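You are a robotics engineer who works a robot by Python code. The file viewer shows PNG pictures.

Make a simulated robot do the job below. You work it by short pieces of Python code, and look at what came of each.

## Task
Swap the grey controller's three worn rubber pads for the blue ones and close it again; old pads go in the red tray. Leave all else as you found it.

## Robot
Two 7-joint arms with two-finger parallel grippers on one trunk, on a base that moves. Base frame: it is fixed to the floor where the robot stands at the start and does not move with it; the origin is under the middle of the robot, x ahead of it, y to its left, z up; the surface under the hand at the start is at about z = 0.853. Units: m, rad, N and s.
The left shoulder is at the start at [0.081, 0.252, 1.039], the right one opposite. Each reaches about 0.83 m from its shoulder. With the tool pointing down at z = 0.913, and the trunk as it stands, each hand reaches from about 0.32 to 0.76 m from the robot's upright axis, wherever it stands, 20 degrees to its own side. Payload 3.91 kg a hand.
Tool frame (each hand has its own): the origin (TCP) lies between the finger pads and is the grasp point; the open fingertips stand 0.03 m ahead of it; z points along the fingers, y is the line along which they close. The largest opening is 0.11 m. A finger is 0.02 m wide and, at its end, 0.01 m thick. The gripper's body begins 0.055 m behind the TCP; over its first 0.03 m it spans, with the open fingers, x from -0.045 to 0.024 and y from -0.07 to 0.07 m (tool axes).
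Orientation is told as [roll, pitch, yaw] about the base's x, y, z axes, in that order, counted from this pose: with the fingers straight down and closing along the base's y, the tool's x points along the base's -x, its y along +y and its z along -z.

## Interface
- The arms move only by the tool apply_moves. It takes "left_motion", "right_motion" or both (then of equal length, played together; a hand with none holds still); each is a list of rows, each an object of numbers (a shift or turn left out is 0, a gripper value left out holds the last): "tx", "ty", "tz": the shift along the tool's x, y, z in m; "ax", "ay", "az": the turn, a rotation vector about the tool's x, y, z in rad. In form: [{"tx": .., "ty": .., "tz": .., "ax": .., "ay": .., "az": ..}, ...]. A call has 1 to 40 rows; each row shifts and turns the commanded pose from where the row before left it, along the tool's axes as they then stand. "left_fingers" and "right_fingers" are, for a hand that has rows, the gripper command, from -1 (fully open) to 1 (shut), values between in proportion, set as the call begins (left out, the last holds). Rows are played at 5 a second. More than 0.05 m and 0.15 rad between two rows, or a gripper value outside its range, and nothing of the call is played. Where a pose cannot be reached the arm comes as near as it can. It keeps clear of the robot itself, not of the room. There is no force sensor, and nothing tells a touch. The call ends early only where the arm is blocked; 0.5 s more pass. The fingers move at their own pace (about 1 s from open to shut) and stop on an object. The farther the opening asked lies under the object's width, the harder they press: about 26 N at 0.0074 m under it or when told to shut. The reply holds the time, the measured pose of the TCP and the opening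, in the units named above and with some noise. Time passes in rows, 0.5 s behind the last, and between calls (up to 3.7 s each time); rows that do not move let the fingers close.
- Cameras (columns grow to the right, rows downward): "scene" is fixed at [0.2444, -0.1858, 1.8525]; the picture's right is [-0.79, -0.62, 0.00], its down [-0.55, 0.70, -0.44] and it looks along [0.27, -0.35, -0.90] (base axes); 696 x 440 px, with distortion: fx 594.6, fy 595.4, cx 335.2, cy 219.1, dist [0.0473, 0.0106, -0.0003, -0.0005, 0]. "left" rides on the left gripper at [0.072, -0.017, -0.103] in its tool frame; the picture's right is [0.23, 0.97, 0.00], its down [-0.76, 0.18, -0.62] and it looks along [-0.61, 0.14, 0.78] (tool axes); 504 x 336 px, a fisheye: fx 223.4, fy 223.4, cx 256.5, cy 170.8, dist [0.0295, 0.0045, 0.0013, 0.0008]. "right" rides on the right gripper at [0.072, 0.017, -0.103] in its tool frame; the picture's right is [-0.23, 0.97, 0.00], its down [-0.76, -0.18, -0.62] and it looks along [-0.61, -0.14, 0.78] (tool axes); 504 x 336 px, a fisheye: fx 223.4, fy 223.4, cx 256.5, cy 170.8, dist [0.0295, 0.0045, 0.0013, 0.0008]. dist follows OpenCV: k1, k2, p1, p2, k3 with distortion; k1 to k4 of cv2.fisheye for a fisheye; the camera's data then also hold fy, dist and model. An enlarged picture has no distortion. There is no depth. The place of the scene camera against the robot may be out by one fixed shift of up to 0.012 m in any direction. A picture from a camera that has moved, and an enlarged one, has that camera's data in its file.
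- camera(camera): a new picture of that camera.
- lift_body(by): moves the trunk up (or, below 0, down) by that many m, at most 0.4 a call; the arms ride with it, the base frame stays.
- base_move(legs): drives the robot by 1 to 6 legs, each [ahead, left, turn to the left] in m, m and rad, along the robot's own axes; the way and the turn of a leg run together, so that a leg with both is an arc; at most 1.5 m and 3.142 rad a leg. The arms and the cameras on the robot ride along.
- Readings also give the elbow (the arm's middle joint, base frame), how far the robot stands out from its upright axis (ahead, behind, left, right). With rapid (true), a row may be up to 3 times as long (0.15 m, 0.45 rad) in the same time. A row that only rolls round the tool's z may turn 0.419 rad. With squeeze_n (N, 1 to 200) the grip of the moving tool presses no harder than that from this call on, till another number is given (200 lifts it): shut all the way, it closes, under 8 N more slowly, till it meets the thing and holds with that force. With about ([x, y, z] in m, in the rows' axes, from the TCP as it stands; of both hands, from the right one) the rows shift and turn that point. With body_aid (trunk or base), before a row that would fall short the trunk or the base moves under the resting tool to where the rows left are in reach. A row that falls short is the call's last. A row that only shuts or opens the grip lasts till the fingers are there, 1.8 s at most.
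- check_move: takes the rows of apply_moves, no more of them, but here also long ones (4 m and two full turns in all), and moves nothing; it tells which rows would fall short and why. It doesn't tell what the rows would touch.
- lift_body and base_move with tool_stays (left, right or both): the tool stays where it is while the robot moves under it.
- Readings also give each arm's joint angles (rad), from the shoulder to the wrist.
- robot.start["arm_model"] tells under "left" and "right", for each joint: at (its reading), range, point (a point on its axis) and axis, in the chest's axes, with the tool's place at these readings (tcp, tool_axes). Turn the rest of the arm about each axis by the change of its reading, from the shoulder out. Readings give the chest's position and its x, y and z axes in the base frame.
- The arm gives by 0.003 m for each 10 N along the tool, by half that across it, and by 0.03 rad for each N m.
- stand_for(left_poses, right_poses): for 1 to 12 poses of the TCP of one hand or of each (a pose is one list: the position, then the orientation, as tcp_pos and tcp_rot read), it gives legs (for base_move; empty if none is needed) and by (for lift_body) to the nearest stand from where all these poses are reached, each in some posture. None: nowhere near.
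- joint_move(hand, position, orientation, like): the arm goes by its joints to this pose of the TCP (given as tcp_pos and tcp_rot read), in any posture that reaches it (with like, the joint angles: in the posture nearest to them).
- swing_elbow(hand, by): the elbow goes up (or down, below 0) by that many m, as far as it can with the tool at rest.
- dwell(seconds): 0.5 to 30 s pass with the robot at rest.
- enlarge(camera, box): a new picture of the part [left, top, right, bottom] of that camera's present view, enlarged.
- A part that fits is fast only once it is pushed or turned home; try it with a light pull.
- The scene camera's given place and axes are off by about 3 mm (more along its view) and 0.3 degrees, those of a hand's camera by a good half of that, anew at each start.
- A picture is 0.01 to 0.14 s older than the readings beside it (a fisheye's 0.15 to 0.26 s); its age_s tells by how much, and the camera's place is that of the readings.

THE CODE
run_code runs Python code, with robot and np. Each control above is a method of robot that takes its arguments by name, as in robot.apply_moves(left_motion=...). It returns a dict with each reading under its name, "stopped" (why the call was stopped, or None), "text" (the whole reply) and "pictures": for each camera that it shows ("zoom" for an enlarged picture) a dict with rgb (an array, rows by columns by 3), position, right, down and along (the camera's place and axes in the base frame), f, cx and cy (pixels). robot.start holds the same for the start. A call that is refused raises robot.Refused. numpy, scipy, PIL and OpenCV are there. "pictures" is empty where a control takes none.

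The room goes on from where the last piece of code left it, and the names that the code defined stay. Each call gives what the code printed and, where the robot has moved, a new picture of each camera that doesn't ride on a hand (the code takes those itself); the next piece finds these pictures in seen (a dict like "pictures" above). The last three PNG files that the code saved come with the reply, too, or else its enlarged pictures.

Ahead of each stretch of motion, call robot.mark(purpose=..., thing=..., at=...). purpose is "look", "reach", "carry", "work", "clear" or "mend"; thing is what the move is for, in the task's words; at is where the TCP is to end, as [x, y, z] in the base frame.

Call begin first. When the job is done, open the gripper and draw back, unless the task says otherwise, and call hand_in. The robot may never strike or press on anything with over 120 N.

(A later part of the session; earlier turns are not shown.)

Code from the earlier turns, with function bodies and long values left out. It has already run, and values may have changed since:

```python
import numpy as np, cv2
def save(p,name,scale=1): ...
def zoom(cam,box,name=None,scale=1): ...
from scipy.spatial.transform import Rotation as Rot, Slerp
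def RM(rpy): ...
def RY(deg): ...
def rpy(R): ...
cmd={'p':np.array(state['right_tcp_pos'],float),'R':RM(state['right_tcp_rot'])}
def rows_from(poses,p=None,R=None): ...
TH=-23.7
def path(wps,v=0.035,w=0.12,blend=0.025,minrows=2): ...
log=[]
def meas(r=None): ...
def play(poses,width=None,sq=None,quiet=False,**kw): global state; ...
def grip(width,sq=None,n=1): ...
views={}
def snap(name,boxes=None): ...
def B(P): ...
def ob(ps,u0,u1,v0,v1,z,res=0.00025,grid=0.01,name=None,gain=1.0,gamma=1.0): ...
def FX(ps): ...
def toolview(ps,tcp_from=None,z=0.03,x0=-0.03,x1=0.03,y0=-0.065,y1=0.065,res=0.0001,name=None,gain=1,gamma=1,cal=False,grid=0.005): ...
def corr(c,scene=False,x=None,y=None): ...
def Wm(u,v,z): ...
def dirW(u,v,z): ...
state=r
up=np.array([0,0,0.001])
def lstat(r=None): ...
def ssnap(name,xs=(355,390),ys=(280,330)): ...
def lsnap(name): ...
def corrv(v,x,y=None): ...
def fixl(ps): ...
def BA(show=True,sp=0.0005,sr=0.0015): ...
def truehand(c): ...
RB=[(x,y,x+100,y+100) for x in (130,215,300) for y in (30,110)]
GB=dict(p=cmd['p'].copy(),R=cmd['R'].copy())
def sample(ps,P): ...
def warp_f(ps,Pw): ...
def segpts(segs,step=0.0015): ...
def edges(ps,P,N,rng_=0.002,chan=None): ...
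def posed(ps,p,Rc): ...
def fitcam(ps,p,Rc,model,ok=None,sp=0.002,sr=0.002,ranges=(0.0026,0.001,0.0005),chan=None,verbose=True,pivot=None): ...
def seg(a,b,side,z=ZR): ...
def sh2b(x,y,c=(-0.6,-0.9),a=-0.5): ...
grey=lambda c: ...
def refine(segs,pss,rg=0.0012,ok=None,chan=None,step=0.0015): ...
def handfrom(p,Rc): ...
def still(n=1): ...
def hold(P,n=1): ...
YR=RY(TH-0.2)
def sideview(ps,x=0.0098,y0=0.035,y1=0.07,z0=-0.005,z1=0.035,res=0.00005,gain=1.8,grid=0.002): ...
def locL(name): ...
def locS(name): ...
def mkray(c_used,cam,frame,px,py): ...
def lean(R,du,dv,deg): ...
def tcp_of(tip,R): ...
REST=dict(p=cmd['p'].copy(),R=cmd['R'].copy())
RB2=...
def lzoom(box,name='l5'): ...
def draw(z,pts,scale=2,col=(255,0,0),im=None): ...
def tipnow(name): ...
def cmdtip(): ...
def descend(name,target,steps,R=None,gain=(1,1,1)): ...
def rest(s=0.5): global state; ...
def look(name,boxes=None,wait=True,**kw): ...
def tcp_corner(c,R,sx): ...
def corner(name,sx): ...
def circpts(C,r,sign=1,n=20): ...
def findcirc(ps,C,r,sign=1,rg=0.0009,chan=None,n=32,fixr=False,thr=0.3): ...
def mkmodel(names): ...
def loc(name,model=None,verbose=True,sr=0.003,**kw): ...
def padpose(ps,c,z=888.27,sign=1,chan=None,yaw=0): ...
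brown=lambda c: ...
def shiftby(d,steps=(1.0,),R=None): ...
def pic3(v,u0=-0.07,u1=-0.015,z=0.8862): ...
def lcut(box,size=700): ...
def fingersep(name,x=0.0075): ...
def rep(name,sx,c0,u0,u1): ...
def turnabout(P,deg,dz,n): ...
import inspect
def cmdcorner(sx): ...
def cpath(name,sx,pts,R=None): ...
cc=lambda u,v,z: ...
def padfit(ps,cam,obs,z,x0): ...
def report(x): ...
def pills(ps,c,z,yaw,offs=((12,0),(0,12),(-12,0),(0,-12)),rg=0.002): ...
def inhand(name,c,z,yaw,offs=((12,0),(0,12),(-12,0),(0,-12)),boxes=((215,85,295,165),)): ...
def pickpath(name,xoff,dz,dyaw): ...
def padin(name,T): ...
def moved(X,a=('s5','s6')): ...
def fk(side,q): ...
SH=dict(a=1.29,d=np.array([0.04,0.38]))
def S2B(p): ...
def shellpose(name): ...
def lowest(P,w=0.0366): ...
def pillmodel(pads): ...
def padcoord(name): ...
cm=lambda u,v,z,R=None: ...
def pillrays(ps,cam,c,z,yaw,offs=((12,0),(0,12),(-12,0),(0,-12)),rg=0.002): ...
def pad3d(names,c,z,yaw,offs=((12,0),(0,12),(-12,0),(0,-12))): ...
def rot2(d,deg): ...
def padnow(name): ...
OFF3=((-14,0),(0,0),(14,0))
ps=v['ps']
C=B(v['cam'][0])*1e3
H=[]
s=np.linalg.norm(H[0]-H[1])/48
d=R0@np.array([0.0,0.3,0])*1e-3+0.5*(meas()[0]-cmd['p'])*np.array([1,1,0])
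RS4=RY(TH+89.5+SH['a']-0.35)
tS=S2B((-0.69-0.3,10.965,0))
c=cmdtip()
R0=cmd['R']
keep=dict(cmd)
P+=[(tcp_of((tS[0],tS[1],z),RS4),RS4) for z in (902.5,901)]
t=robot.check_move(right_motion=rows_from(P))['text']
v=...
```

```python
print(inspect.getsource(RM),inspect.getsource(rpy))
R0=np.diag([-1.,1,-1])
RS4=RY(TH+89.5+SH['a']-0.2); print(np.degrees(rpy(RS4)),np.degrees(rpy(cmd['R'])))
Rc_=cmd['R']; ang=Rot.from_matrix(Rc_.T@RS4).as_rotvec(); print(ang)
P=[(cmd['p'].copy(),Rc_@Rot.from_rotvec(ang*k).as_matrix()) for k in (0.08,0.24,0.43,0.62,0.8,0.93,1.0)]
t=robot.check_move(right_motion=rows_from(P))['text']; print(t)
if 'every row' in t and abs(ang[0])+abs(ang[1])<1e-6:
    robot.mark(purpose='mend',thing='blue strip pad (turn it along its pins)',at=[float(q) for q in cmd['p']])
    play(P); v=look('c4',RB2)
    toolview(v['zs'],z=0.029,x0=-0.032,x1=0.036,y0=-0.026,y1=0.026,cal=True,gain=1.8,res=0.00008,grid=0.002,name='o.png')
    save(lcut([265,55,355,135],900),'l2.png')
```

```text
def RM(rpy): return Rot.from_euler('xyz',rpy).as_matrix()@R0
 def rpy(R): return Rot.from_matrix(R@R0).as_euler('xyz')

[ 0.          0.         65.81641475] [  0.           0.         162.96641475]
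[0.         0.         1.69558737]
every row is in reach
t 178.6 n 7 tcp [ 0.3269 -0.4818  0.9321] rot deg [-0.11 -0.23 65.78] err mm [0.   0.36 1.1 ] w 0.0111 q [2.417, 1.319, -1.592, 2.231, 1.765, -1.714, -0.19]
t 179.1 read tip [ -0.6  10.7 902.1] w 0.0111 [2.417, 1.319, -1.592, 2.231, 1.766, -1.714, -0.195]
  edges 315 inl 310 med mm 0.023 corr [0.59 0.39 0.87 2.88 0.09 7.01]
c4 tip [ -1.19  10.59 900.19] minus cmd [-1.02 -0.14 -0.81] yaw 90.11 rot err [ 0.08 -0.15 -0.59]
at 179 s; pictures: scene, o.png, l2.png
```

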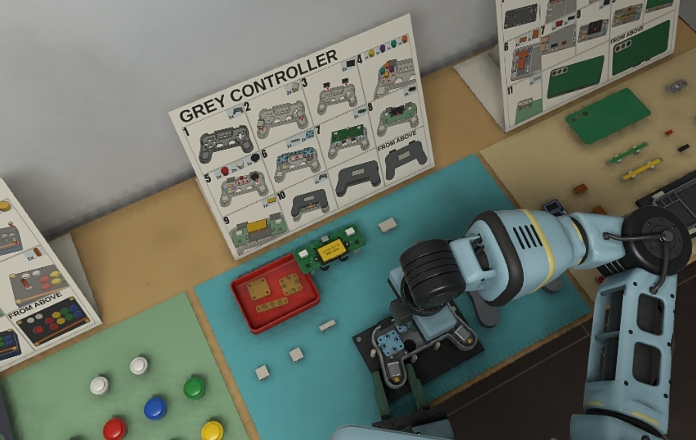

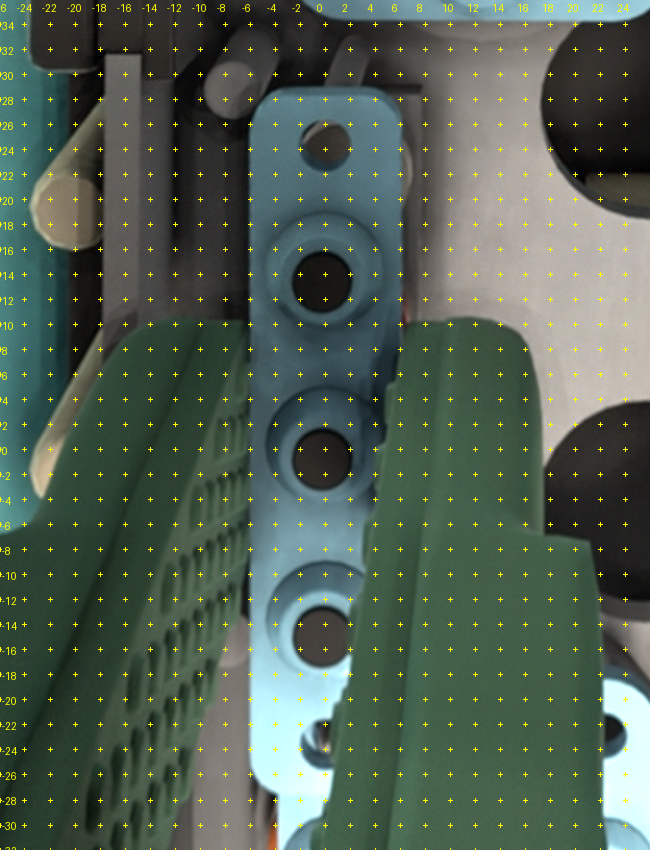

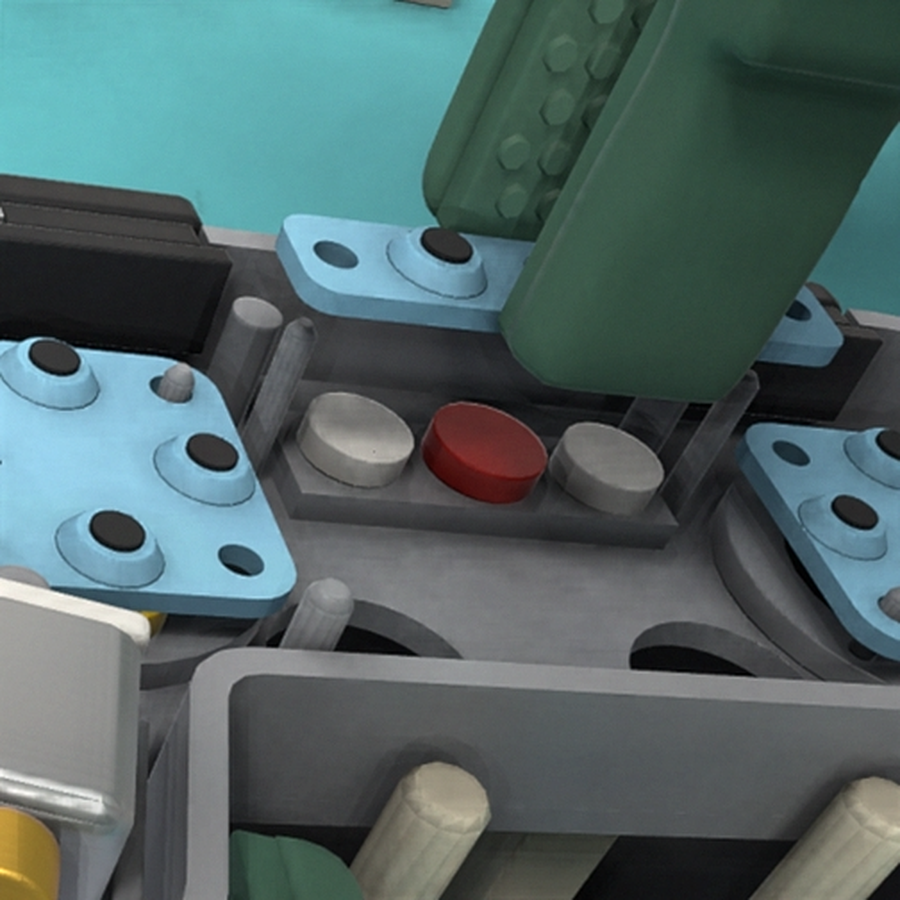

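```python
RS5=Rot.from_euler('z',-0.55,degrees=True).as_matrix()@RS4; c=cmdtip()
P=[(tcp_of((c[0]+0.1,c[1]+0.4,z),RS5),RS5) for z in (899,896.8,895.2,893.8,892.8)]
robot.mark(purpose='carry',thing='blue strip pad onto its pins',at=[float(q) for q in P[-1][0]])
play(P); v=look('c5',RB2)
toolview(v['zs'],z=0.029,x0=-0.032,x1=0.036,y0=-0.026,y1=0.026,cal=True,gain=1.8,res=0.00008,grid=0.002,name='o.png')
save(lcut([265,55,355,135],900),'l2.png')
```

```text
t 180.2 n 5 tcp [ 0.3268 -0.4823  0.9243] rot deg [-0.17 -0.06 65.32] err mm [-0.43  0.11  1.5 ] w 0.0111 q [2.459, 1.321, -1.66, 2.238, 1.754, -1.684, -0.183]
t 180.7 read tip [  0.1  10.8 894.3] w 0.0111 [2.457, 1.321, -1.66, 2.238, 1.754, -1.684, -0.183]
  edges 289 inl 285 med mm 0.019 corr [-0.54  1.45 -0.03  2.98 -0.4   6.3 ]
c5 tip [ -1.21  10.63 892.33] minus cmd [-1.14 -0.51 -0.47] yaw 89.27 rot err [ 0.16 -0.18 -0.3 ]
at 181 s; pictures: scene, o.png, l2.png
```

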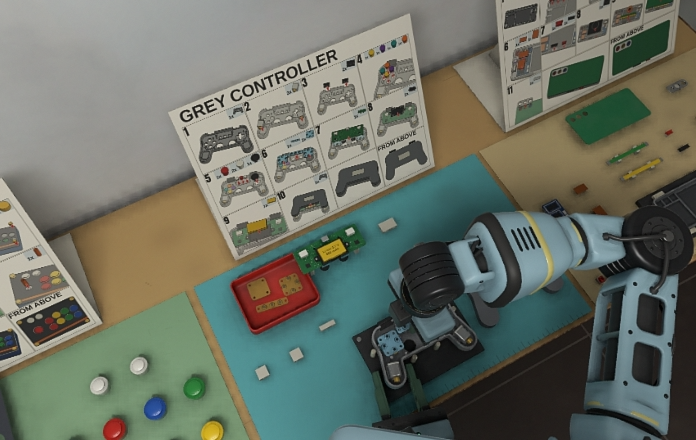

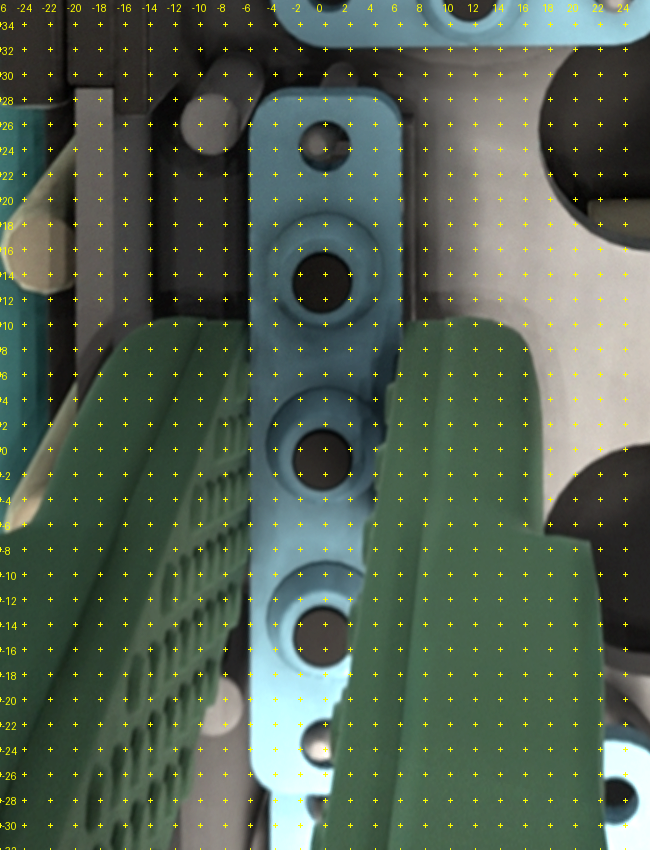

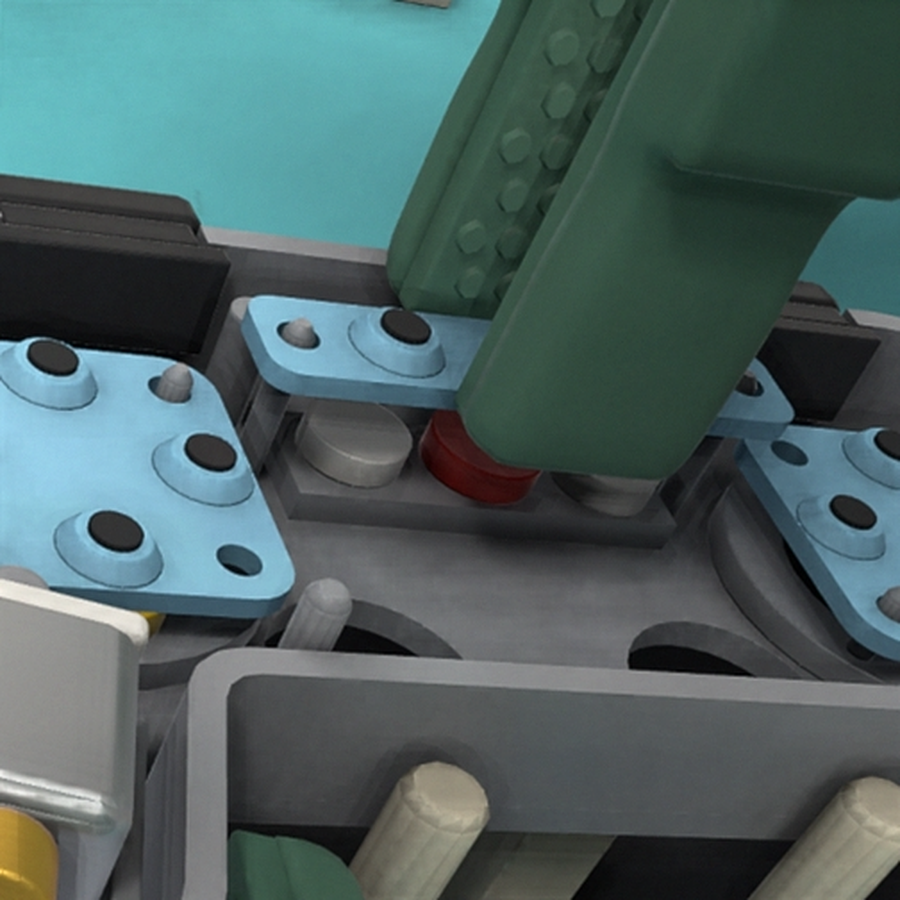

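```python
robot.mark(purpose='clear',thing='blue strip pad on its pins',at=[float(q) for q in cmd['p']])
grip(0.016,n=1); v=look('c6',RB2)
ob(v['ps'],-0.045,0.05,-0.015,0.035,0.8862,res=0.0001,name='o.png',gain=1.8,grid=0.002)
save(lcut([265,55,355,135],900),'l2.png')
print(pills(v['ps'],(-0.7,11),888.3,-0.6,OFF3))
print('REST',B(REST if not isinstance(REST,(dict,tuple)) else (REST['p'] if isinstance(REST,dict) else REST[0]))*1e3, 'GB',GB)
```

```text
t 181.3 n 1 tcp [ 0.3268 -0.4824  0.9243] rot deg [-0.17 -0.06 65.32] err mm [-0.43  0.01  1.5 ] w 0.0163 q [2.457, 1.323, -1.66, 2.238, 1.754, -1.684, -0.183]
t 181.8 read tip [  0.1  10.8 894.3] w 0.0163 [2.457, 1.321, -1.66, 2.238, 1.754, -1.684, -0.183]
  edges 297 inl 291 med mm 0.021 corr [-0.54  1.42  0.01  2.58 -0.24  6.37]
c6 tip [ -1.18  10.65 892.37] minus cmd [-1.11 -0.49 -0.43] yaw 89.27 rot err [ 0.16 -0.16 -0.3 ]
(array([-0.75192047, 10.64028598]), np.float64(-0.686784714221162), np.float64(1.000053851460503), 3)
REST [-54.8 213.  914.6] GB {'p': array([ 0.33200118, -0.48338374,  0.9225    ]), 'R': array([[-0.91233463,  0.40944539,  0.        ],
       [ 0.40944539,  0.91233463,  0.        ],
       [ 0.        ,  0.        , -1.        ]])}
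at 182 s; pictures: scene, o.png, l2.png
```

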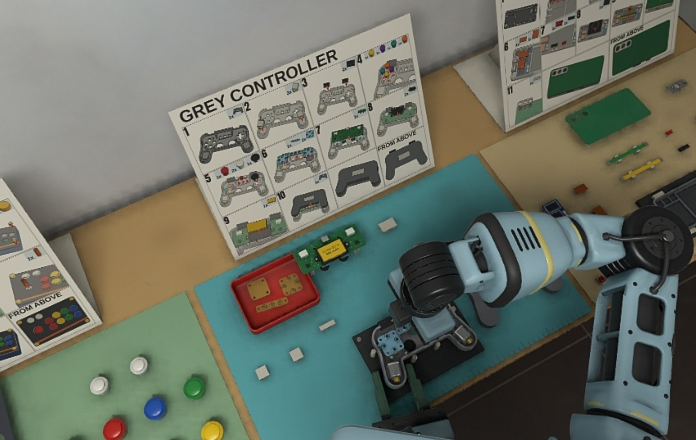

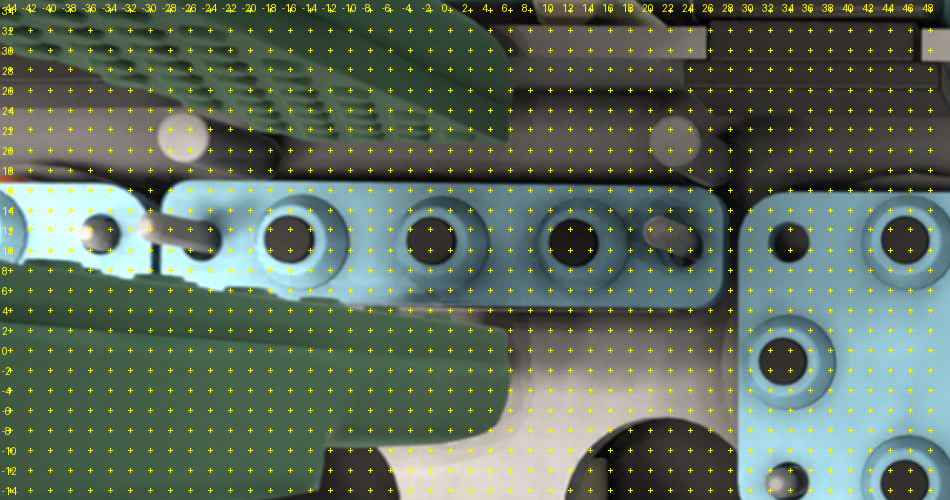

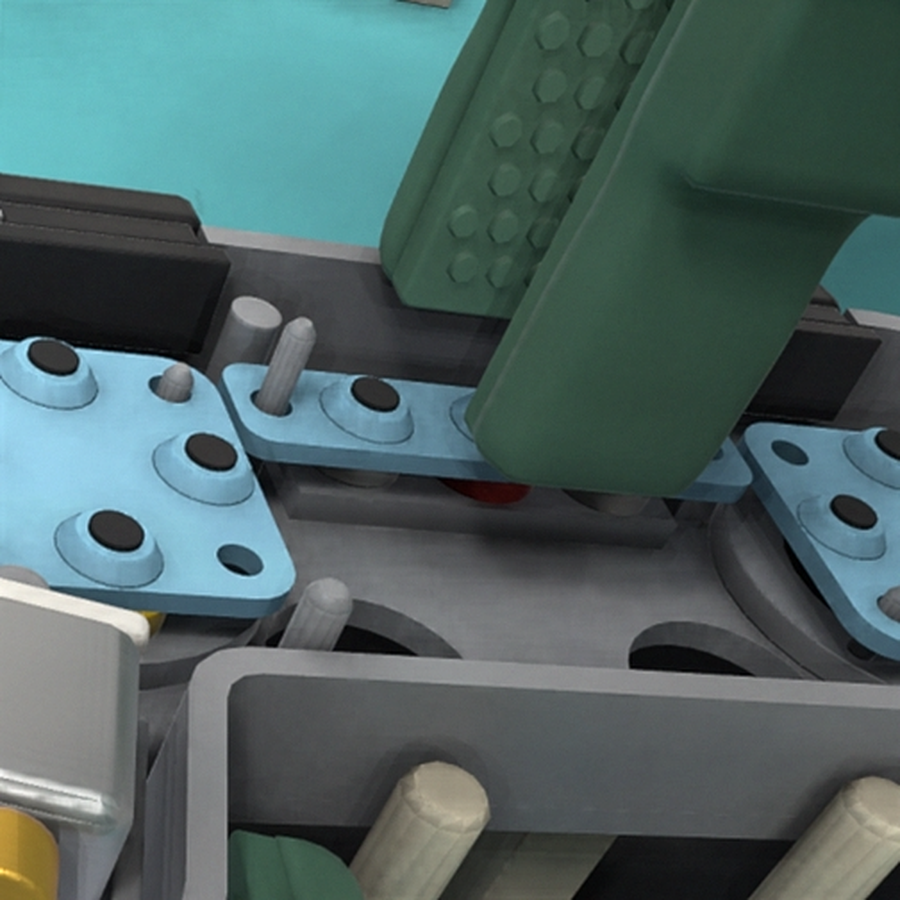

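```python
for n in ['v11','v12','v13','v14','v15','v16','v17','v18','v19']:
    vv=views[n]; print(n,np.round(B(vv['cmd'][0])*1e3,1),round(np.degrees(rpy(vv['cmd'][1])[2])-TH,2),vv['w'],np.round(tipnow(n),2) if 'hand' in vv else None)
zs=[zoom('scene',[285,225,385,285])]; 
ob(FX(zs),-0.125,0.015,0.165,0.24,0.8915,res=0.00013,name='o.png',gain=1.3,grid=0.005)
toolview(views['v14']['zs'],z=0.0305,x0=-0.03,x1=0.06,y0=-0.075,y1=0.075,cal=True,gain=1.6,res=0.00013,name='o2.png')
save(lcut([200,20,290,90],900),'l2.png')
print([ (t,np.round(B(p)*1e3,1),w) for t,p,R_,pm,Rm_,w in log if 35<t<62])
```

```text
v11 [195.  15. 886.] 89.8 0.0631 None
v12 [ -0.4  16.5 938. ] -0.47 0.1099 [  0.68  17.21 909.31]
v13 [ -1.4  15.9 921.7] -0.47 0.1099 [ -0.82  16.89 891.74]
v14 [ -1.1  15.9 922.5] -0.47 0.1049 [ -0.66  16.71 891.73]
v15 [ -1.1  15.9 930. ] -0.47 0.1049 [  0.18  16.65 897.98]
v16 [ -1.8  15.9 946.5] -0.47 0.1049 [ -1.53  16.48 913.07]
v17 [ -1.8  15.9 946.5] -0.47 0.1049 [ -1.53  16.48 913.08]
v18 [-54.8 213.  914.6] -0.2 0.1049 None
v19 [  6.7   2.4 928. ] 89.52 0.0135 [  7.49   9.73 896.95]
[(35.5, array([ -0.4,  16.5, 938. ]), 0.1099), (36.7, array([ -1.4,  15.9, 921.7]), 0.1099), (37.7, array([ -1.1,  15.9, 922.5]), 0.1049), (38.8, array([ -1.1,  15.9, 930. ]), 0.1049), (40.1, array([ -1.8,  15.9, 946.5]), 0.1049), (43.9, array([-54.8, 213. , 914.6]), 0.1049), (45.5, array([-54.8, 213. , 938.6]), 0.1101), (48.9, array([  6.7,   2.4, 928. ]), 0.0135), (50.1, array([  5.9,   2.7, 916.8]), 0.0139), (50.6, array([  6.6,   1.5, 915.7]), 0.0139), (51.6, array([  6.6,   0.8, 916.6]), 0.0139), (57.3, array([  6.6,   0.8, 916.6]), 0.0082)]
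at 182 s; pictures: o.png, o2.png, l2.png
```

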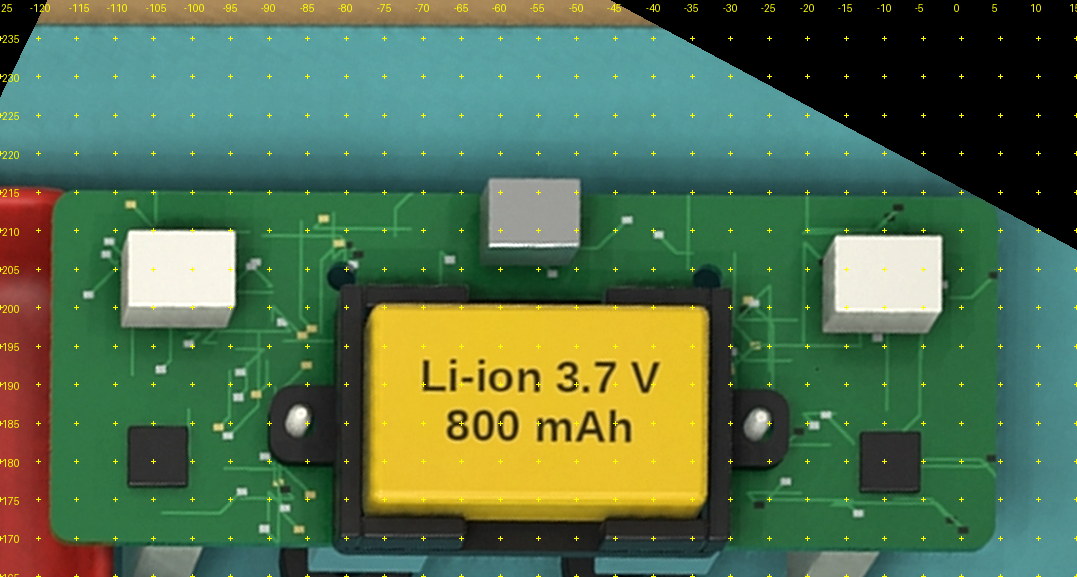

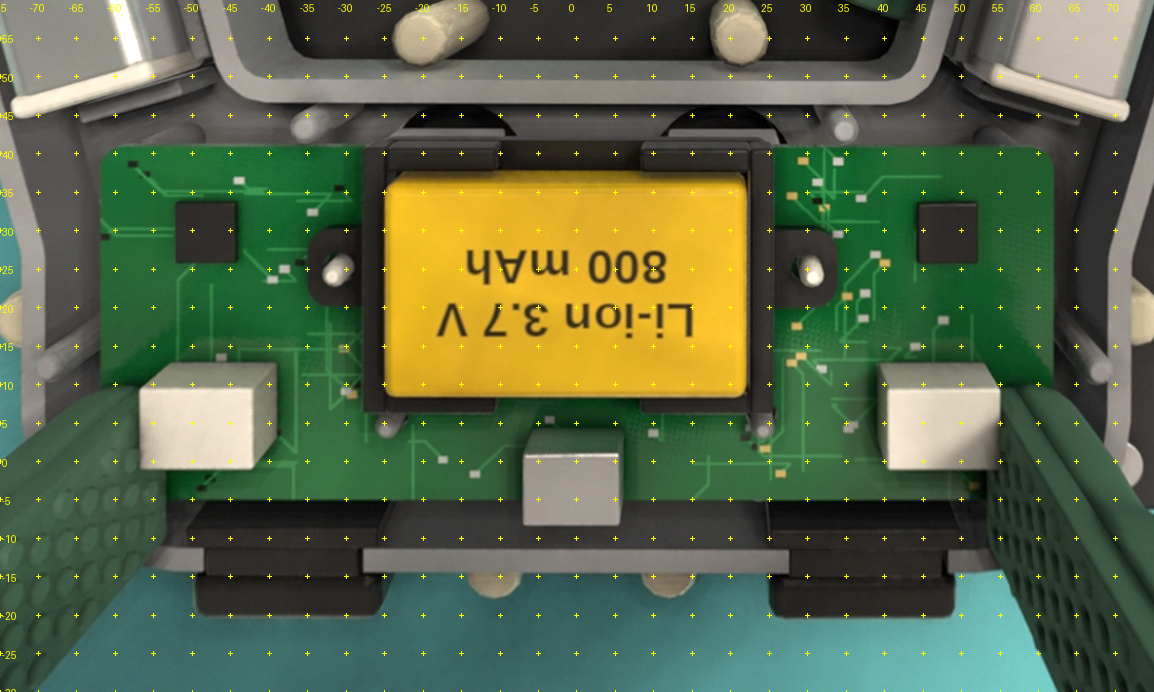

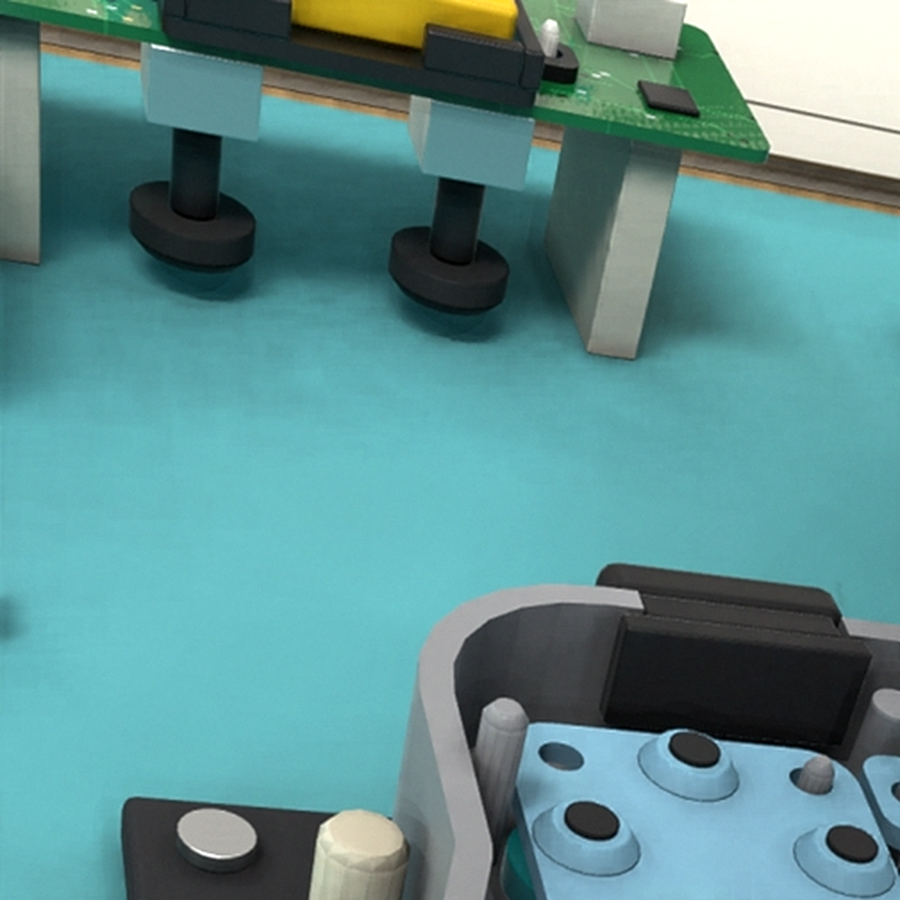

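```python
def sqfind(ps,c,z,yaw,h=3.95):
    c=np.array(c,float); a=np.radians(yaw); ex=np.array([np.cos(a),np.sin(a)]); ey=np.array([-ex[1],ex[0]])
    for rg in (0.0022,0.0008,0.0005):
        d=[]
        for n_,t_ in ((ex,ey),(-ex,ey),(ey,ex),(-ey,ex)):
            pts=np.array([Wm(*(c+n_*h+t_*s),z) for s in np.linspace(-2.6,2.6,7)]); Nn=np.tile(-dirW(n_[0],n_[1],0.),(7,1))
            off,st,_=edges(ps,pts,Nn,rg,lambda rgb:rgb[...,1]); d.append(np.median(off)*1e3)
        c=c+ex*(d[1]-d[0])/2+ey*(d[3]-d[2])/2
    return c,2*h-(d[0]+d[1]),2*h-(d[2]+d[3])
def chips(ps,cam,mid,z,yaw,L=None):
    C=B(cam)*1e3; mid=np.array(mid,float)
    for it in range(2):
        e=rot2((48.25,0),yaw); a,wa,ha=sqfind(ps,mid-e,z,yaw); b,wb,hb=sqfind(ps,mid+e,z,yaw)
        mid=(a+b)/2; yaw=np.degrees(np.arctan2(*(b-a)[::-1])); Ln=np.linalg.norm(b-a)
        if L: s=Ln/L; mid=C[:2]+(mid-C[:2])/s; z=C[2]+(z-C[2])/s
    print('chips mid',np.round(mid,2),'z',round(z,2),'yaw',round(yaw,2),'L',round(Ln,2),'sizes',np.round([wa,ha,wb,hb],2)); return mid,z,yaw,Ln
v14=views['v14']; CH=chips(v14['ps'],v14['cam'][0],(-0.9,-13.2),891.7,-0.5)
ph,Rt=v14['hand']; CHT=Rt.T@(Wm(*CH[0],CH[1])-ph)*1e3; print('in tool',CHT, np.degrees(rpy(Rt)[2])-TH)
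c=cmdtip(); Rq=cmd['R']
P1=[(tcp_of((c[0],c[1],z),Rq),Rq) for z in (896,905)]
keep=dict(cmd); cmd['p'],cmd['R']=P1[-1]
P=path([(tcp_of((c[0]-1,c[1]+5,935),Rq),Rq),(tcp_of((-54,208,932),YR),YR),(tcp_of((-54.8,213,906),YR),YR)],v=0.036,w=0.14,blend=0.018); cmd.update(keep)
P+=[(tcp_of((-54.8,213,902),YR),YR)]
print(lowest(P,0.11)); t=robot.check_move(right_motion=rows_from(P1+P))['text']; print(len(P),t)
if 'every row' in t:
    robot.mark(purpose='reach',thing='circuit board with its battery',at=[float(q) for q in Wm(-54.8,213,914.6)])
    play(P1); play(P,width=0.11,sq=200); rest()
    v=snap('d1',boxes=RB); p_,Rc=corr(v['zs'][0]); v['ps']=posed(v['zs'],p_,Rc); v['cam']=(p_,Rc); v['hand']=handfrom(p_,Rc)
    ob(v['ps'],-0.125,0.015,0.165,0.24,0.8845,res=0.00013,name='o.png',gain=1.3,grid=0.005)
    save(lcut([240,50,420,170],900),'l2.png')
```

```text
chips mid [ -0.87 -13.38] z 891.7 yaw -0.38 L 95.79 sizes [8.04 8.19 8.22 8.13]
in tool [30.08744165  0.05299444 29.95486366] -0.3131939101328278
[[ -0.5  13.4 918.2]
 [ -2.6  21.6 934.2]
 [ -7.2  38.2 934.2]
 [-11.8  54.9 933.9]
 [-16.4  71.5 933.6]
 [-21.   88.2 933.4]
 [-25.5 104.9 933.1]
 [-30.1 121.5 932.9]
 [-34.7 138.2 932.6]
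 [-39.3 154.9 932.3]
 [-43.9 171.5 932.1]
 [-48.5 188.2 931.8]
 [-53.  204.6 930.7]
 [-54.5 211.  915.7]
 [-54.8 213.  905.5]
 [-54.8 213.  901.5]]
16 every row is in reach
t 182.6 n 2 tcp [ 0.3262 -0.4813  0.937 ] rot deg [-0.17 -0.06 65.32] err mm [-1.03  1.11  2.  ] w 0.0163 q [2.477, 1.316, -1.635, 2.231, 1.784, -1.712, -0.178]
t 186.1 n 16 tcp [ 0.5332 -0.5137  0.9326] rot deg [  0.11   0.06 -24.18] err mm [-0.86 -0.26  0.6 ] w 0.11 q [2.41, 0.867, -1.742, 1.323, 1.728, -1.635, 0.899]
t 186.6 read tip [-54.5 212.2 903.1] w 0.11 [2.41, 0.867, -1.742, 1.323, 1.728, -1.635, 0.899]
at 187 s; pictures: scene, o.png, l2.png
```

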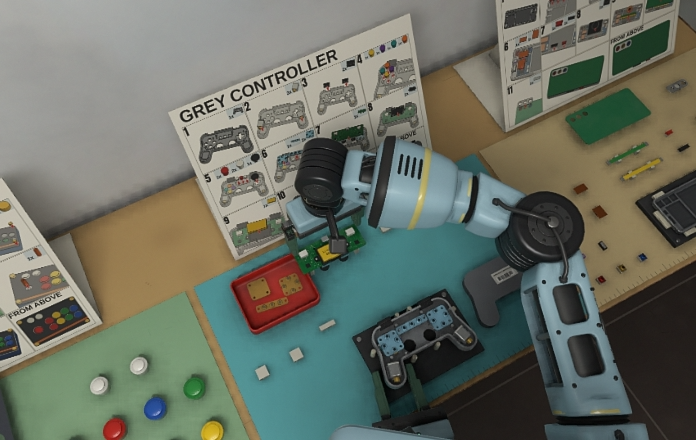

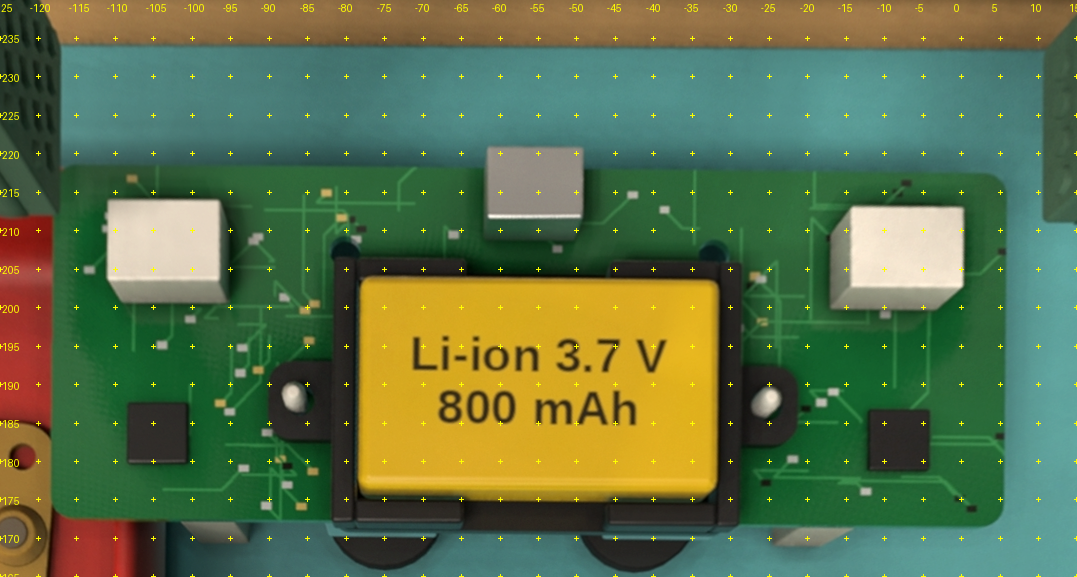

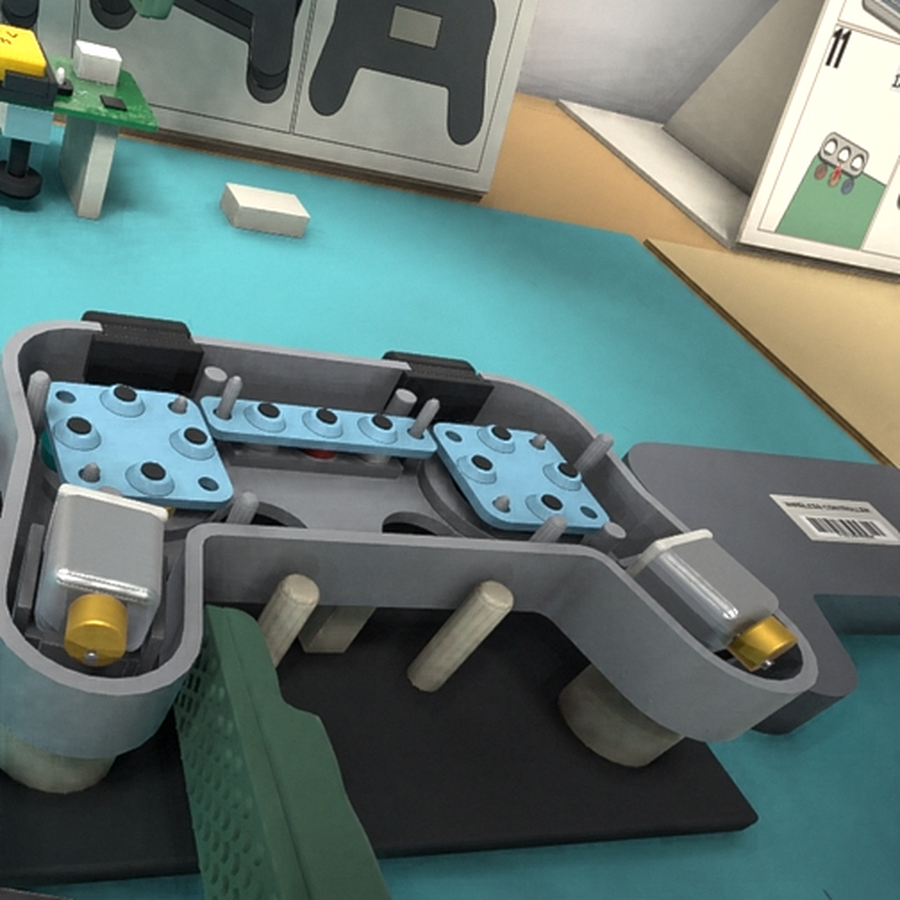

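```python
def boardtool(name,mid,z,yaw):
    v=views[name]; r=chips(v['ps'],v['cam'][0],mid,z,yaw,L=CH[3]); ph,Rt=v['hand']; T=Rt.T@(Wm(*r[0],r[1])-ph)*1e3; dy=r[2]-(np.degrees(rpy(Rt)[2])-TH)
    print('in tool',np.round(T,2),'minus first grip',np.round(T-CHT,2),'rel yaw',round(dy,2),'tip',np.round(tipnow(name),2),'cmd',np.round(cmdtip(),2)); return r,T,dy
r,T,dy=boardtool('d1',(-56.2,183.3),885,-0.5)
ps=shellpose('s14'); ob(ps,-0.095,0.095,-0.08,0.045,0.8862,res=0.00016,name='o.png',gain=1.5,grid=0.005)
print(pills(ps,(-46.9,-0.6),888.3,-0.5),pills(ps,(45.5,-1.3),888.3,-0.5),pills(ps,(-0.7,11),888.3,-0.6,OFF3))
zoom('scene',[225,105,330,205],'s.png',1.3)
```

```text
chips mid [-56.47 183.02] z 885.21 yaw -0.53 L 95.8 sizes [8.07 8.26 8.17 8.14]
in tool [29.3   0.58 48.49] minus first grip [-0.79  0.52 18.54] rel yaw -0.19 tip [-55.63 212.37 903.61] cmd [-54.8 213.  902. ]
  edges 445 inl 432 med mm 0.021 corr [0.32 0.77 0.53 0.01 3.72 4.38]
shell turn 0.25 shift [ 0.82 -0.24] dz [ 0.   -0.02  0.03  0.01]
(array([-47.09494775,  -0.37367275]), np.float64(-0.3401120641813579), np.float64(1.0011380243835613), 4) (array([45.78524111, -1.26385318]), np.float64(-0.12451580248980881), np.float64(1.000949684719114), 4) (array([-0.87280628, 10.60245284]), np.float64(-0.6439815232557354), np.float64(1.0014249225282064), 3)
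at 187 s; pictures: o.png, s.png
```

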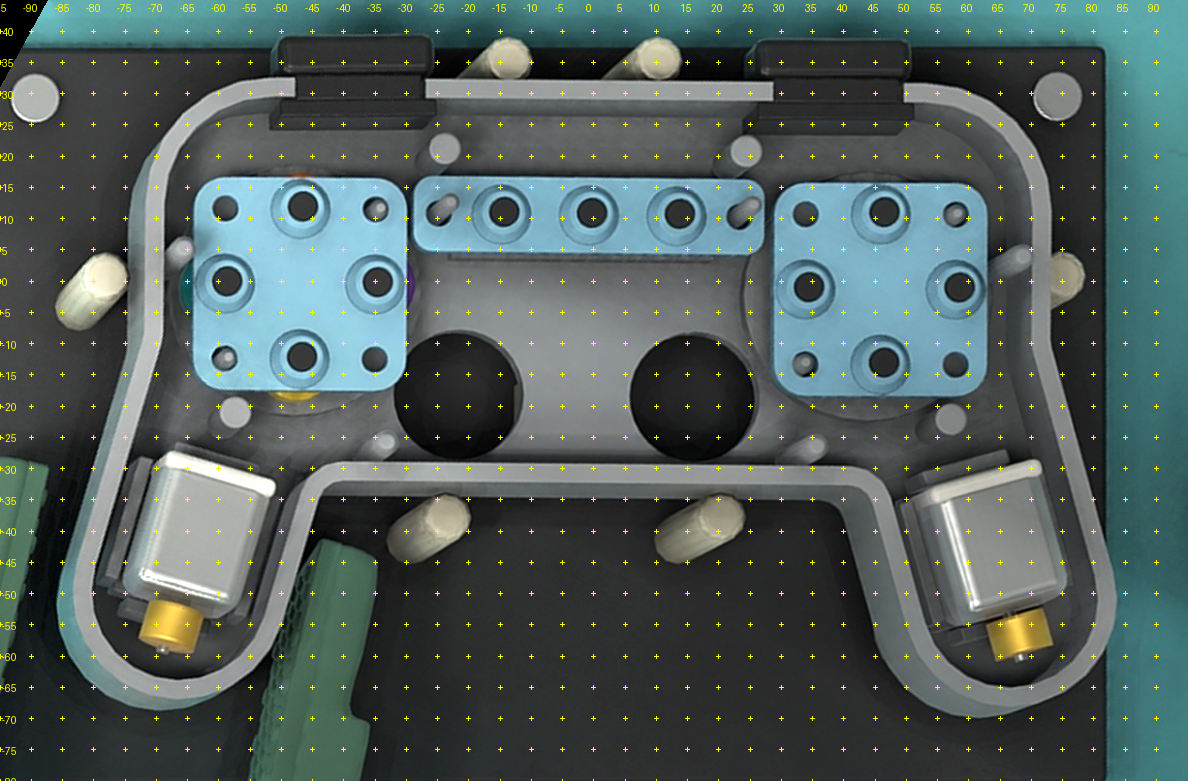

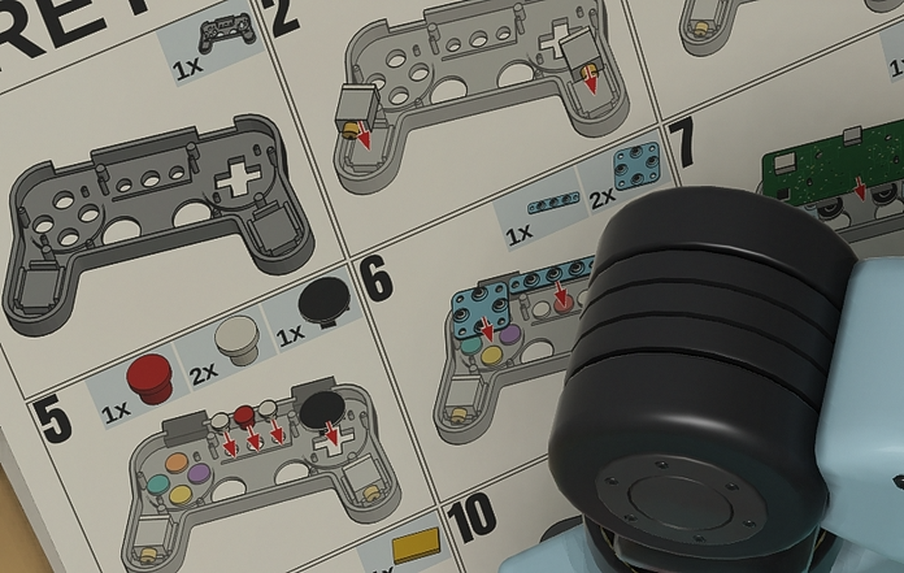

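```python
Rq=cmd['R']; d=Rq@np.array([-0.79,0.52,0])*1e-3+0.4*(meas()[0]-cmd['p'])*np.array([1,1,0])
P=[(cmd['p']+d*a-up*17.4*k,Rq) for a,k in ((0.6,0.3),(1,0.65),(1,0.9),(1,1))]
robot.mark(purpose='reach',thing='circuit board with its battery',at=[float(q) for q in P[-1][0]])
play(P); rest()
def rawlook(name,boxes=RB):
    v=snap(name,boxes=boxes); p_,Rc=corr(v['zs'][0]); v['ps']=posed(v['zs'],p_,Rc); v['cam']=(p_,Rc); v['hand']=handfrom(p_,Rc); return v
v=rawlook('d2'); r,T,dy=boardtool('d2',r[0],r[1],r[2])
if abs(T[2]-CHT[2])<1.6 and abs(T[1])<1.6:
    grip(0.0,sq=200,n=2); rest()
    v=rawlook('d3'); r,T,dy=boardtool('d3',r[0],r[1],r[2])
toolview(v['zs'],z=0.0305,x0=-0.03,x1=0.06,y0=-0.075,y1=0.075,cal=True,gain=1.6,res=0.00013,name='o2.png')
```

```text
t 187.8 n 4 tcp [ 0.534  -0.5132  0.9155] rot deg [  0.23   0.06 -24.18] err mm [-0.65  0.11  0.9 ] w 0.11 q [2.377, 0.871, -1.742, 1.33, 1.712, -1.606, 0.901]
t 188.3 read tip [-55.  212.9 885.6] w 0.11 [2.379, 0.871, -1.742, 1.33, 1.712, -1.606, 0.901]
chips mid [-55.21 182.89] z 885.8 yaw -0.51 L 95.79 sizes [8.1  8.24 8.24 8.15]
in tool [30.4  -0.07 30.74] minus first grip [ 0.31 -0.12  0.79] rel yaw -0.17 tip [-55.1  213.28 886.47] cmd [-55.16 213.49 884.6 ]
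t 189.3 n 2 tcp [ 0.5341 -0.5133  0.9156] rot deg [  0.23   0.06 -24.18] err mm [-0.55  0.01  1.  ] w 0.1048 q [2.379, 0.871, -1.742, 1.33, 1.712, -1.606, 0.901]
t 189.8 read tip [-55.1 213.  885.6] w 0.1048 [2.379, 0.871, -1.742, 1.33, 1.712, -1.606, 0.901]
chips mid [-55.36 182.91] z 885.86 yaw -0.47 L 95.79 sizes [8.05 8.23 8.26 8.14]
in tool [30.46  0.06 30.78] minus first grip [0.37 0.01 0.83] rel yaw -0.12 tip [-55.1  213.38 886.57] cmd [-55.16 213.49 884.6 ]
at 190 s; pictures: scene, o2.png
```

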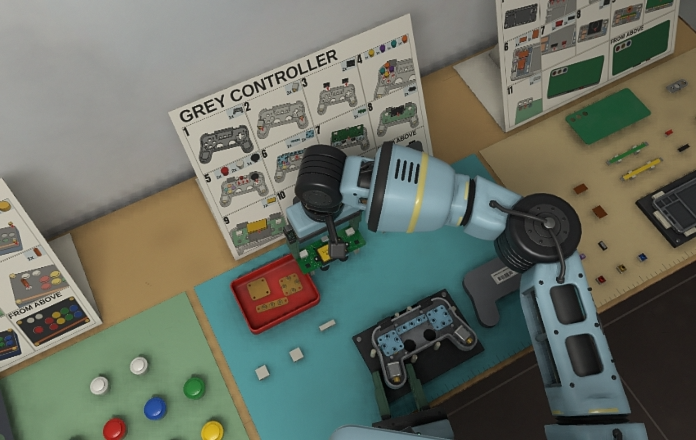

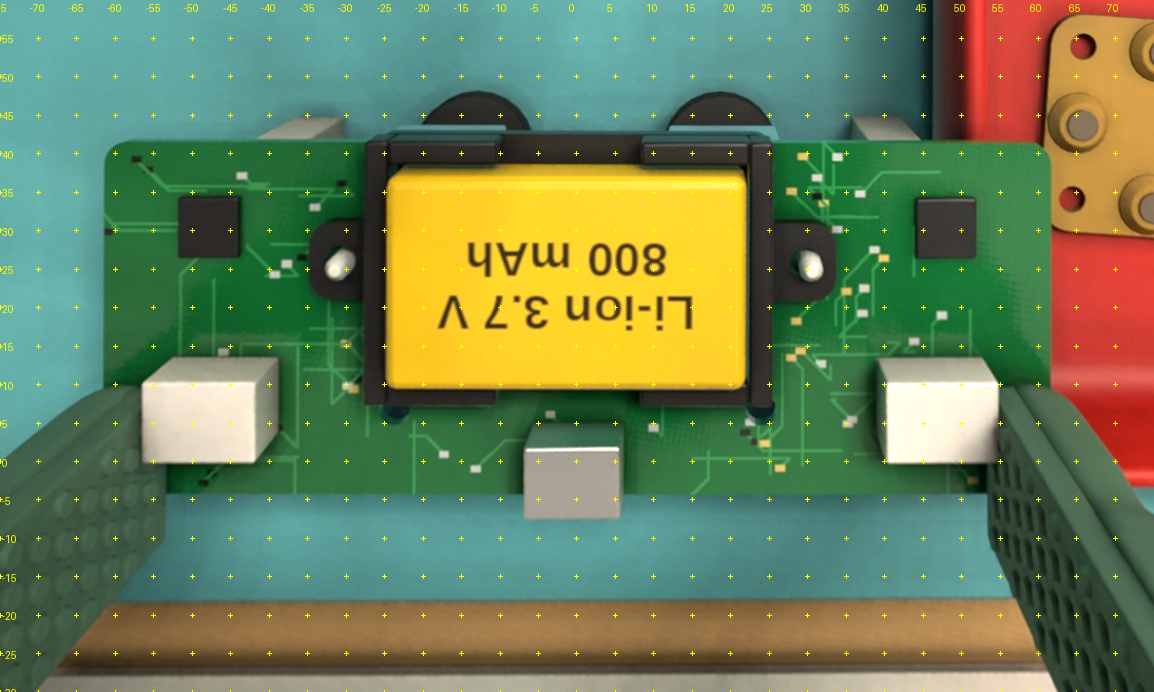

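```python
TD=T.copy(); DYD=dy
tgt=S2B((-0.68,17.18,0)); YB2=RY(TH-0.5+SH['a']+0.1); print(tgt)
c=cmdtip(); Rq=cmd['R']
P=[(tcp_of((c[0],c[1],c[2]+z),Rq),Rq) for z in (2.5,8)]
keep=dict(cmd); cmd['p'],cmd['R']=P[-1]
P+=path([(tcp_of((c[0],c[1]-2,945),Rq),Rq),(tcp_of((tgt[0],tgt[1],948),YB2),YB2),(tcp_of((tgt[0],tgt[1],932),YB2),YB2)],v=0.023,blend=0.025); cmd.update(keep)
P+=[(tcp_of((tgt[0],tgt[1],z),YB2),YB2) for z in (929,928)]
print(lowest(P,0.105)); t=robot.check_move(right_motion=rows_from(P))['text']; print(len(P),t)
if 'every row' in t:
    robot.mark(purpose='carry',thing='circuit board back into the controller',at=[float(q) for q in tcp_of((tgt[0],tgt[1],892.6),YB2)])
    play(P); v=look('d4',RB+[(170,0,270,60),(270,0,370,60)])
    toolview(v['zs'],z=0.0305,x0=-0.03,x1=0.06,y0=-0.075,y1=0.075,cal=True,gain=1.6,res=0.00013,name='o2.png')
    save(lcut([240,30,420,170],900),'l2.png')
```

```text
[ 0.06341882 16.93654707  0.        ]
[[-55.2 213.5 886.6]
 [-55.2 213.5 892.1]
 [-55.2 213.1 901. ]
 [-55.2 212.5 918.8]
 [-53.9 207.3 936.5]
 [-49.9 193.  944.4]
 [-43.9 171.9 945.1]
 [-37.8 150.5 945.4]
 [-31.8 129.1 945.8]
 [-25.7 107.6 946.1]
 [-19.6  86.2 946.4]
 [-13.5  64.8 946.8]
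 [ -7.4  43.3 947.1]
 [ -1.4  22.1 947.2]
 [  0.1  16.9 938.2]
 [  0.1  16.9 931.5]
 [  0.1  16.9 928.5]
 [  0.1  16.9 927.5]]
18 every row is in reach
t 193.9 n 18 tcp [ 0.3325 -0.4855  0.9561] rot deg [  0.11   0.06 -24.18] err mm [ 0.02 -0.63 -1.9 ] w 0.1048 q [2.616, 1.293, -1.723, 2.178, 1.843, -1.735, 1.349]
t 194.4 read tip [  0.5  17.5 926.4] w 0.1048 [2.616, 1.293, -1.723, 2.176, 1.843, -1.735, 1.351]
  edges 265 inl 253 med mm 0.009 corr [-0.14 -0.32 -0.16  1.21  1.91  4.87]
d4 tip [ -0.63  17.46 926.45] minus cmd [-0.7   0.52 -1.55] yaw 0.0 rot err [-0.19  0.27 -0.16]
at 194 s; pictures: scene, o2.png, l2.png
```

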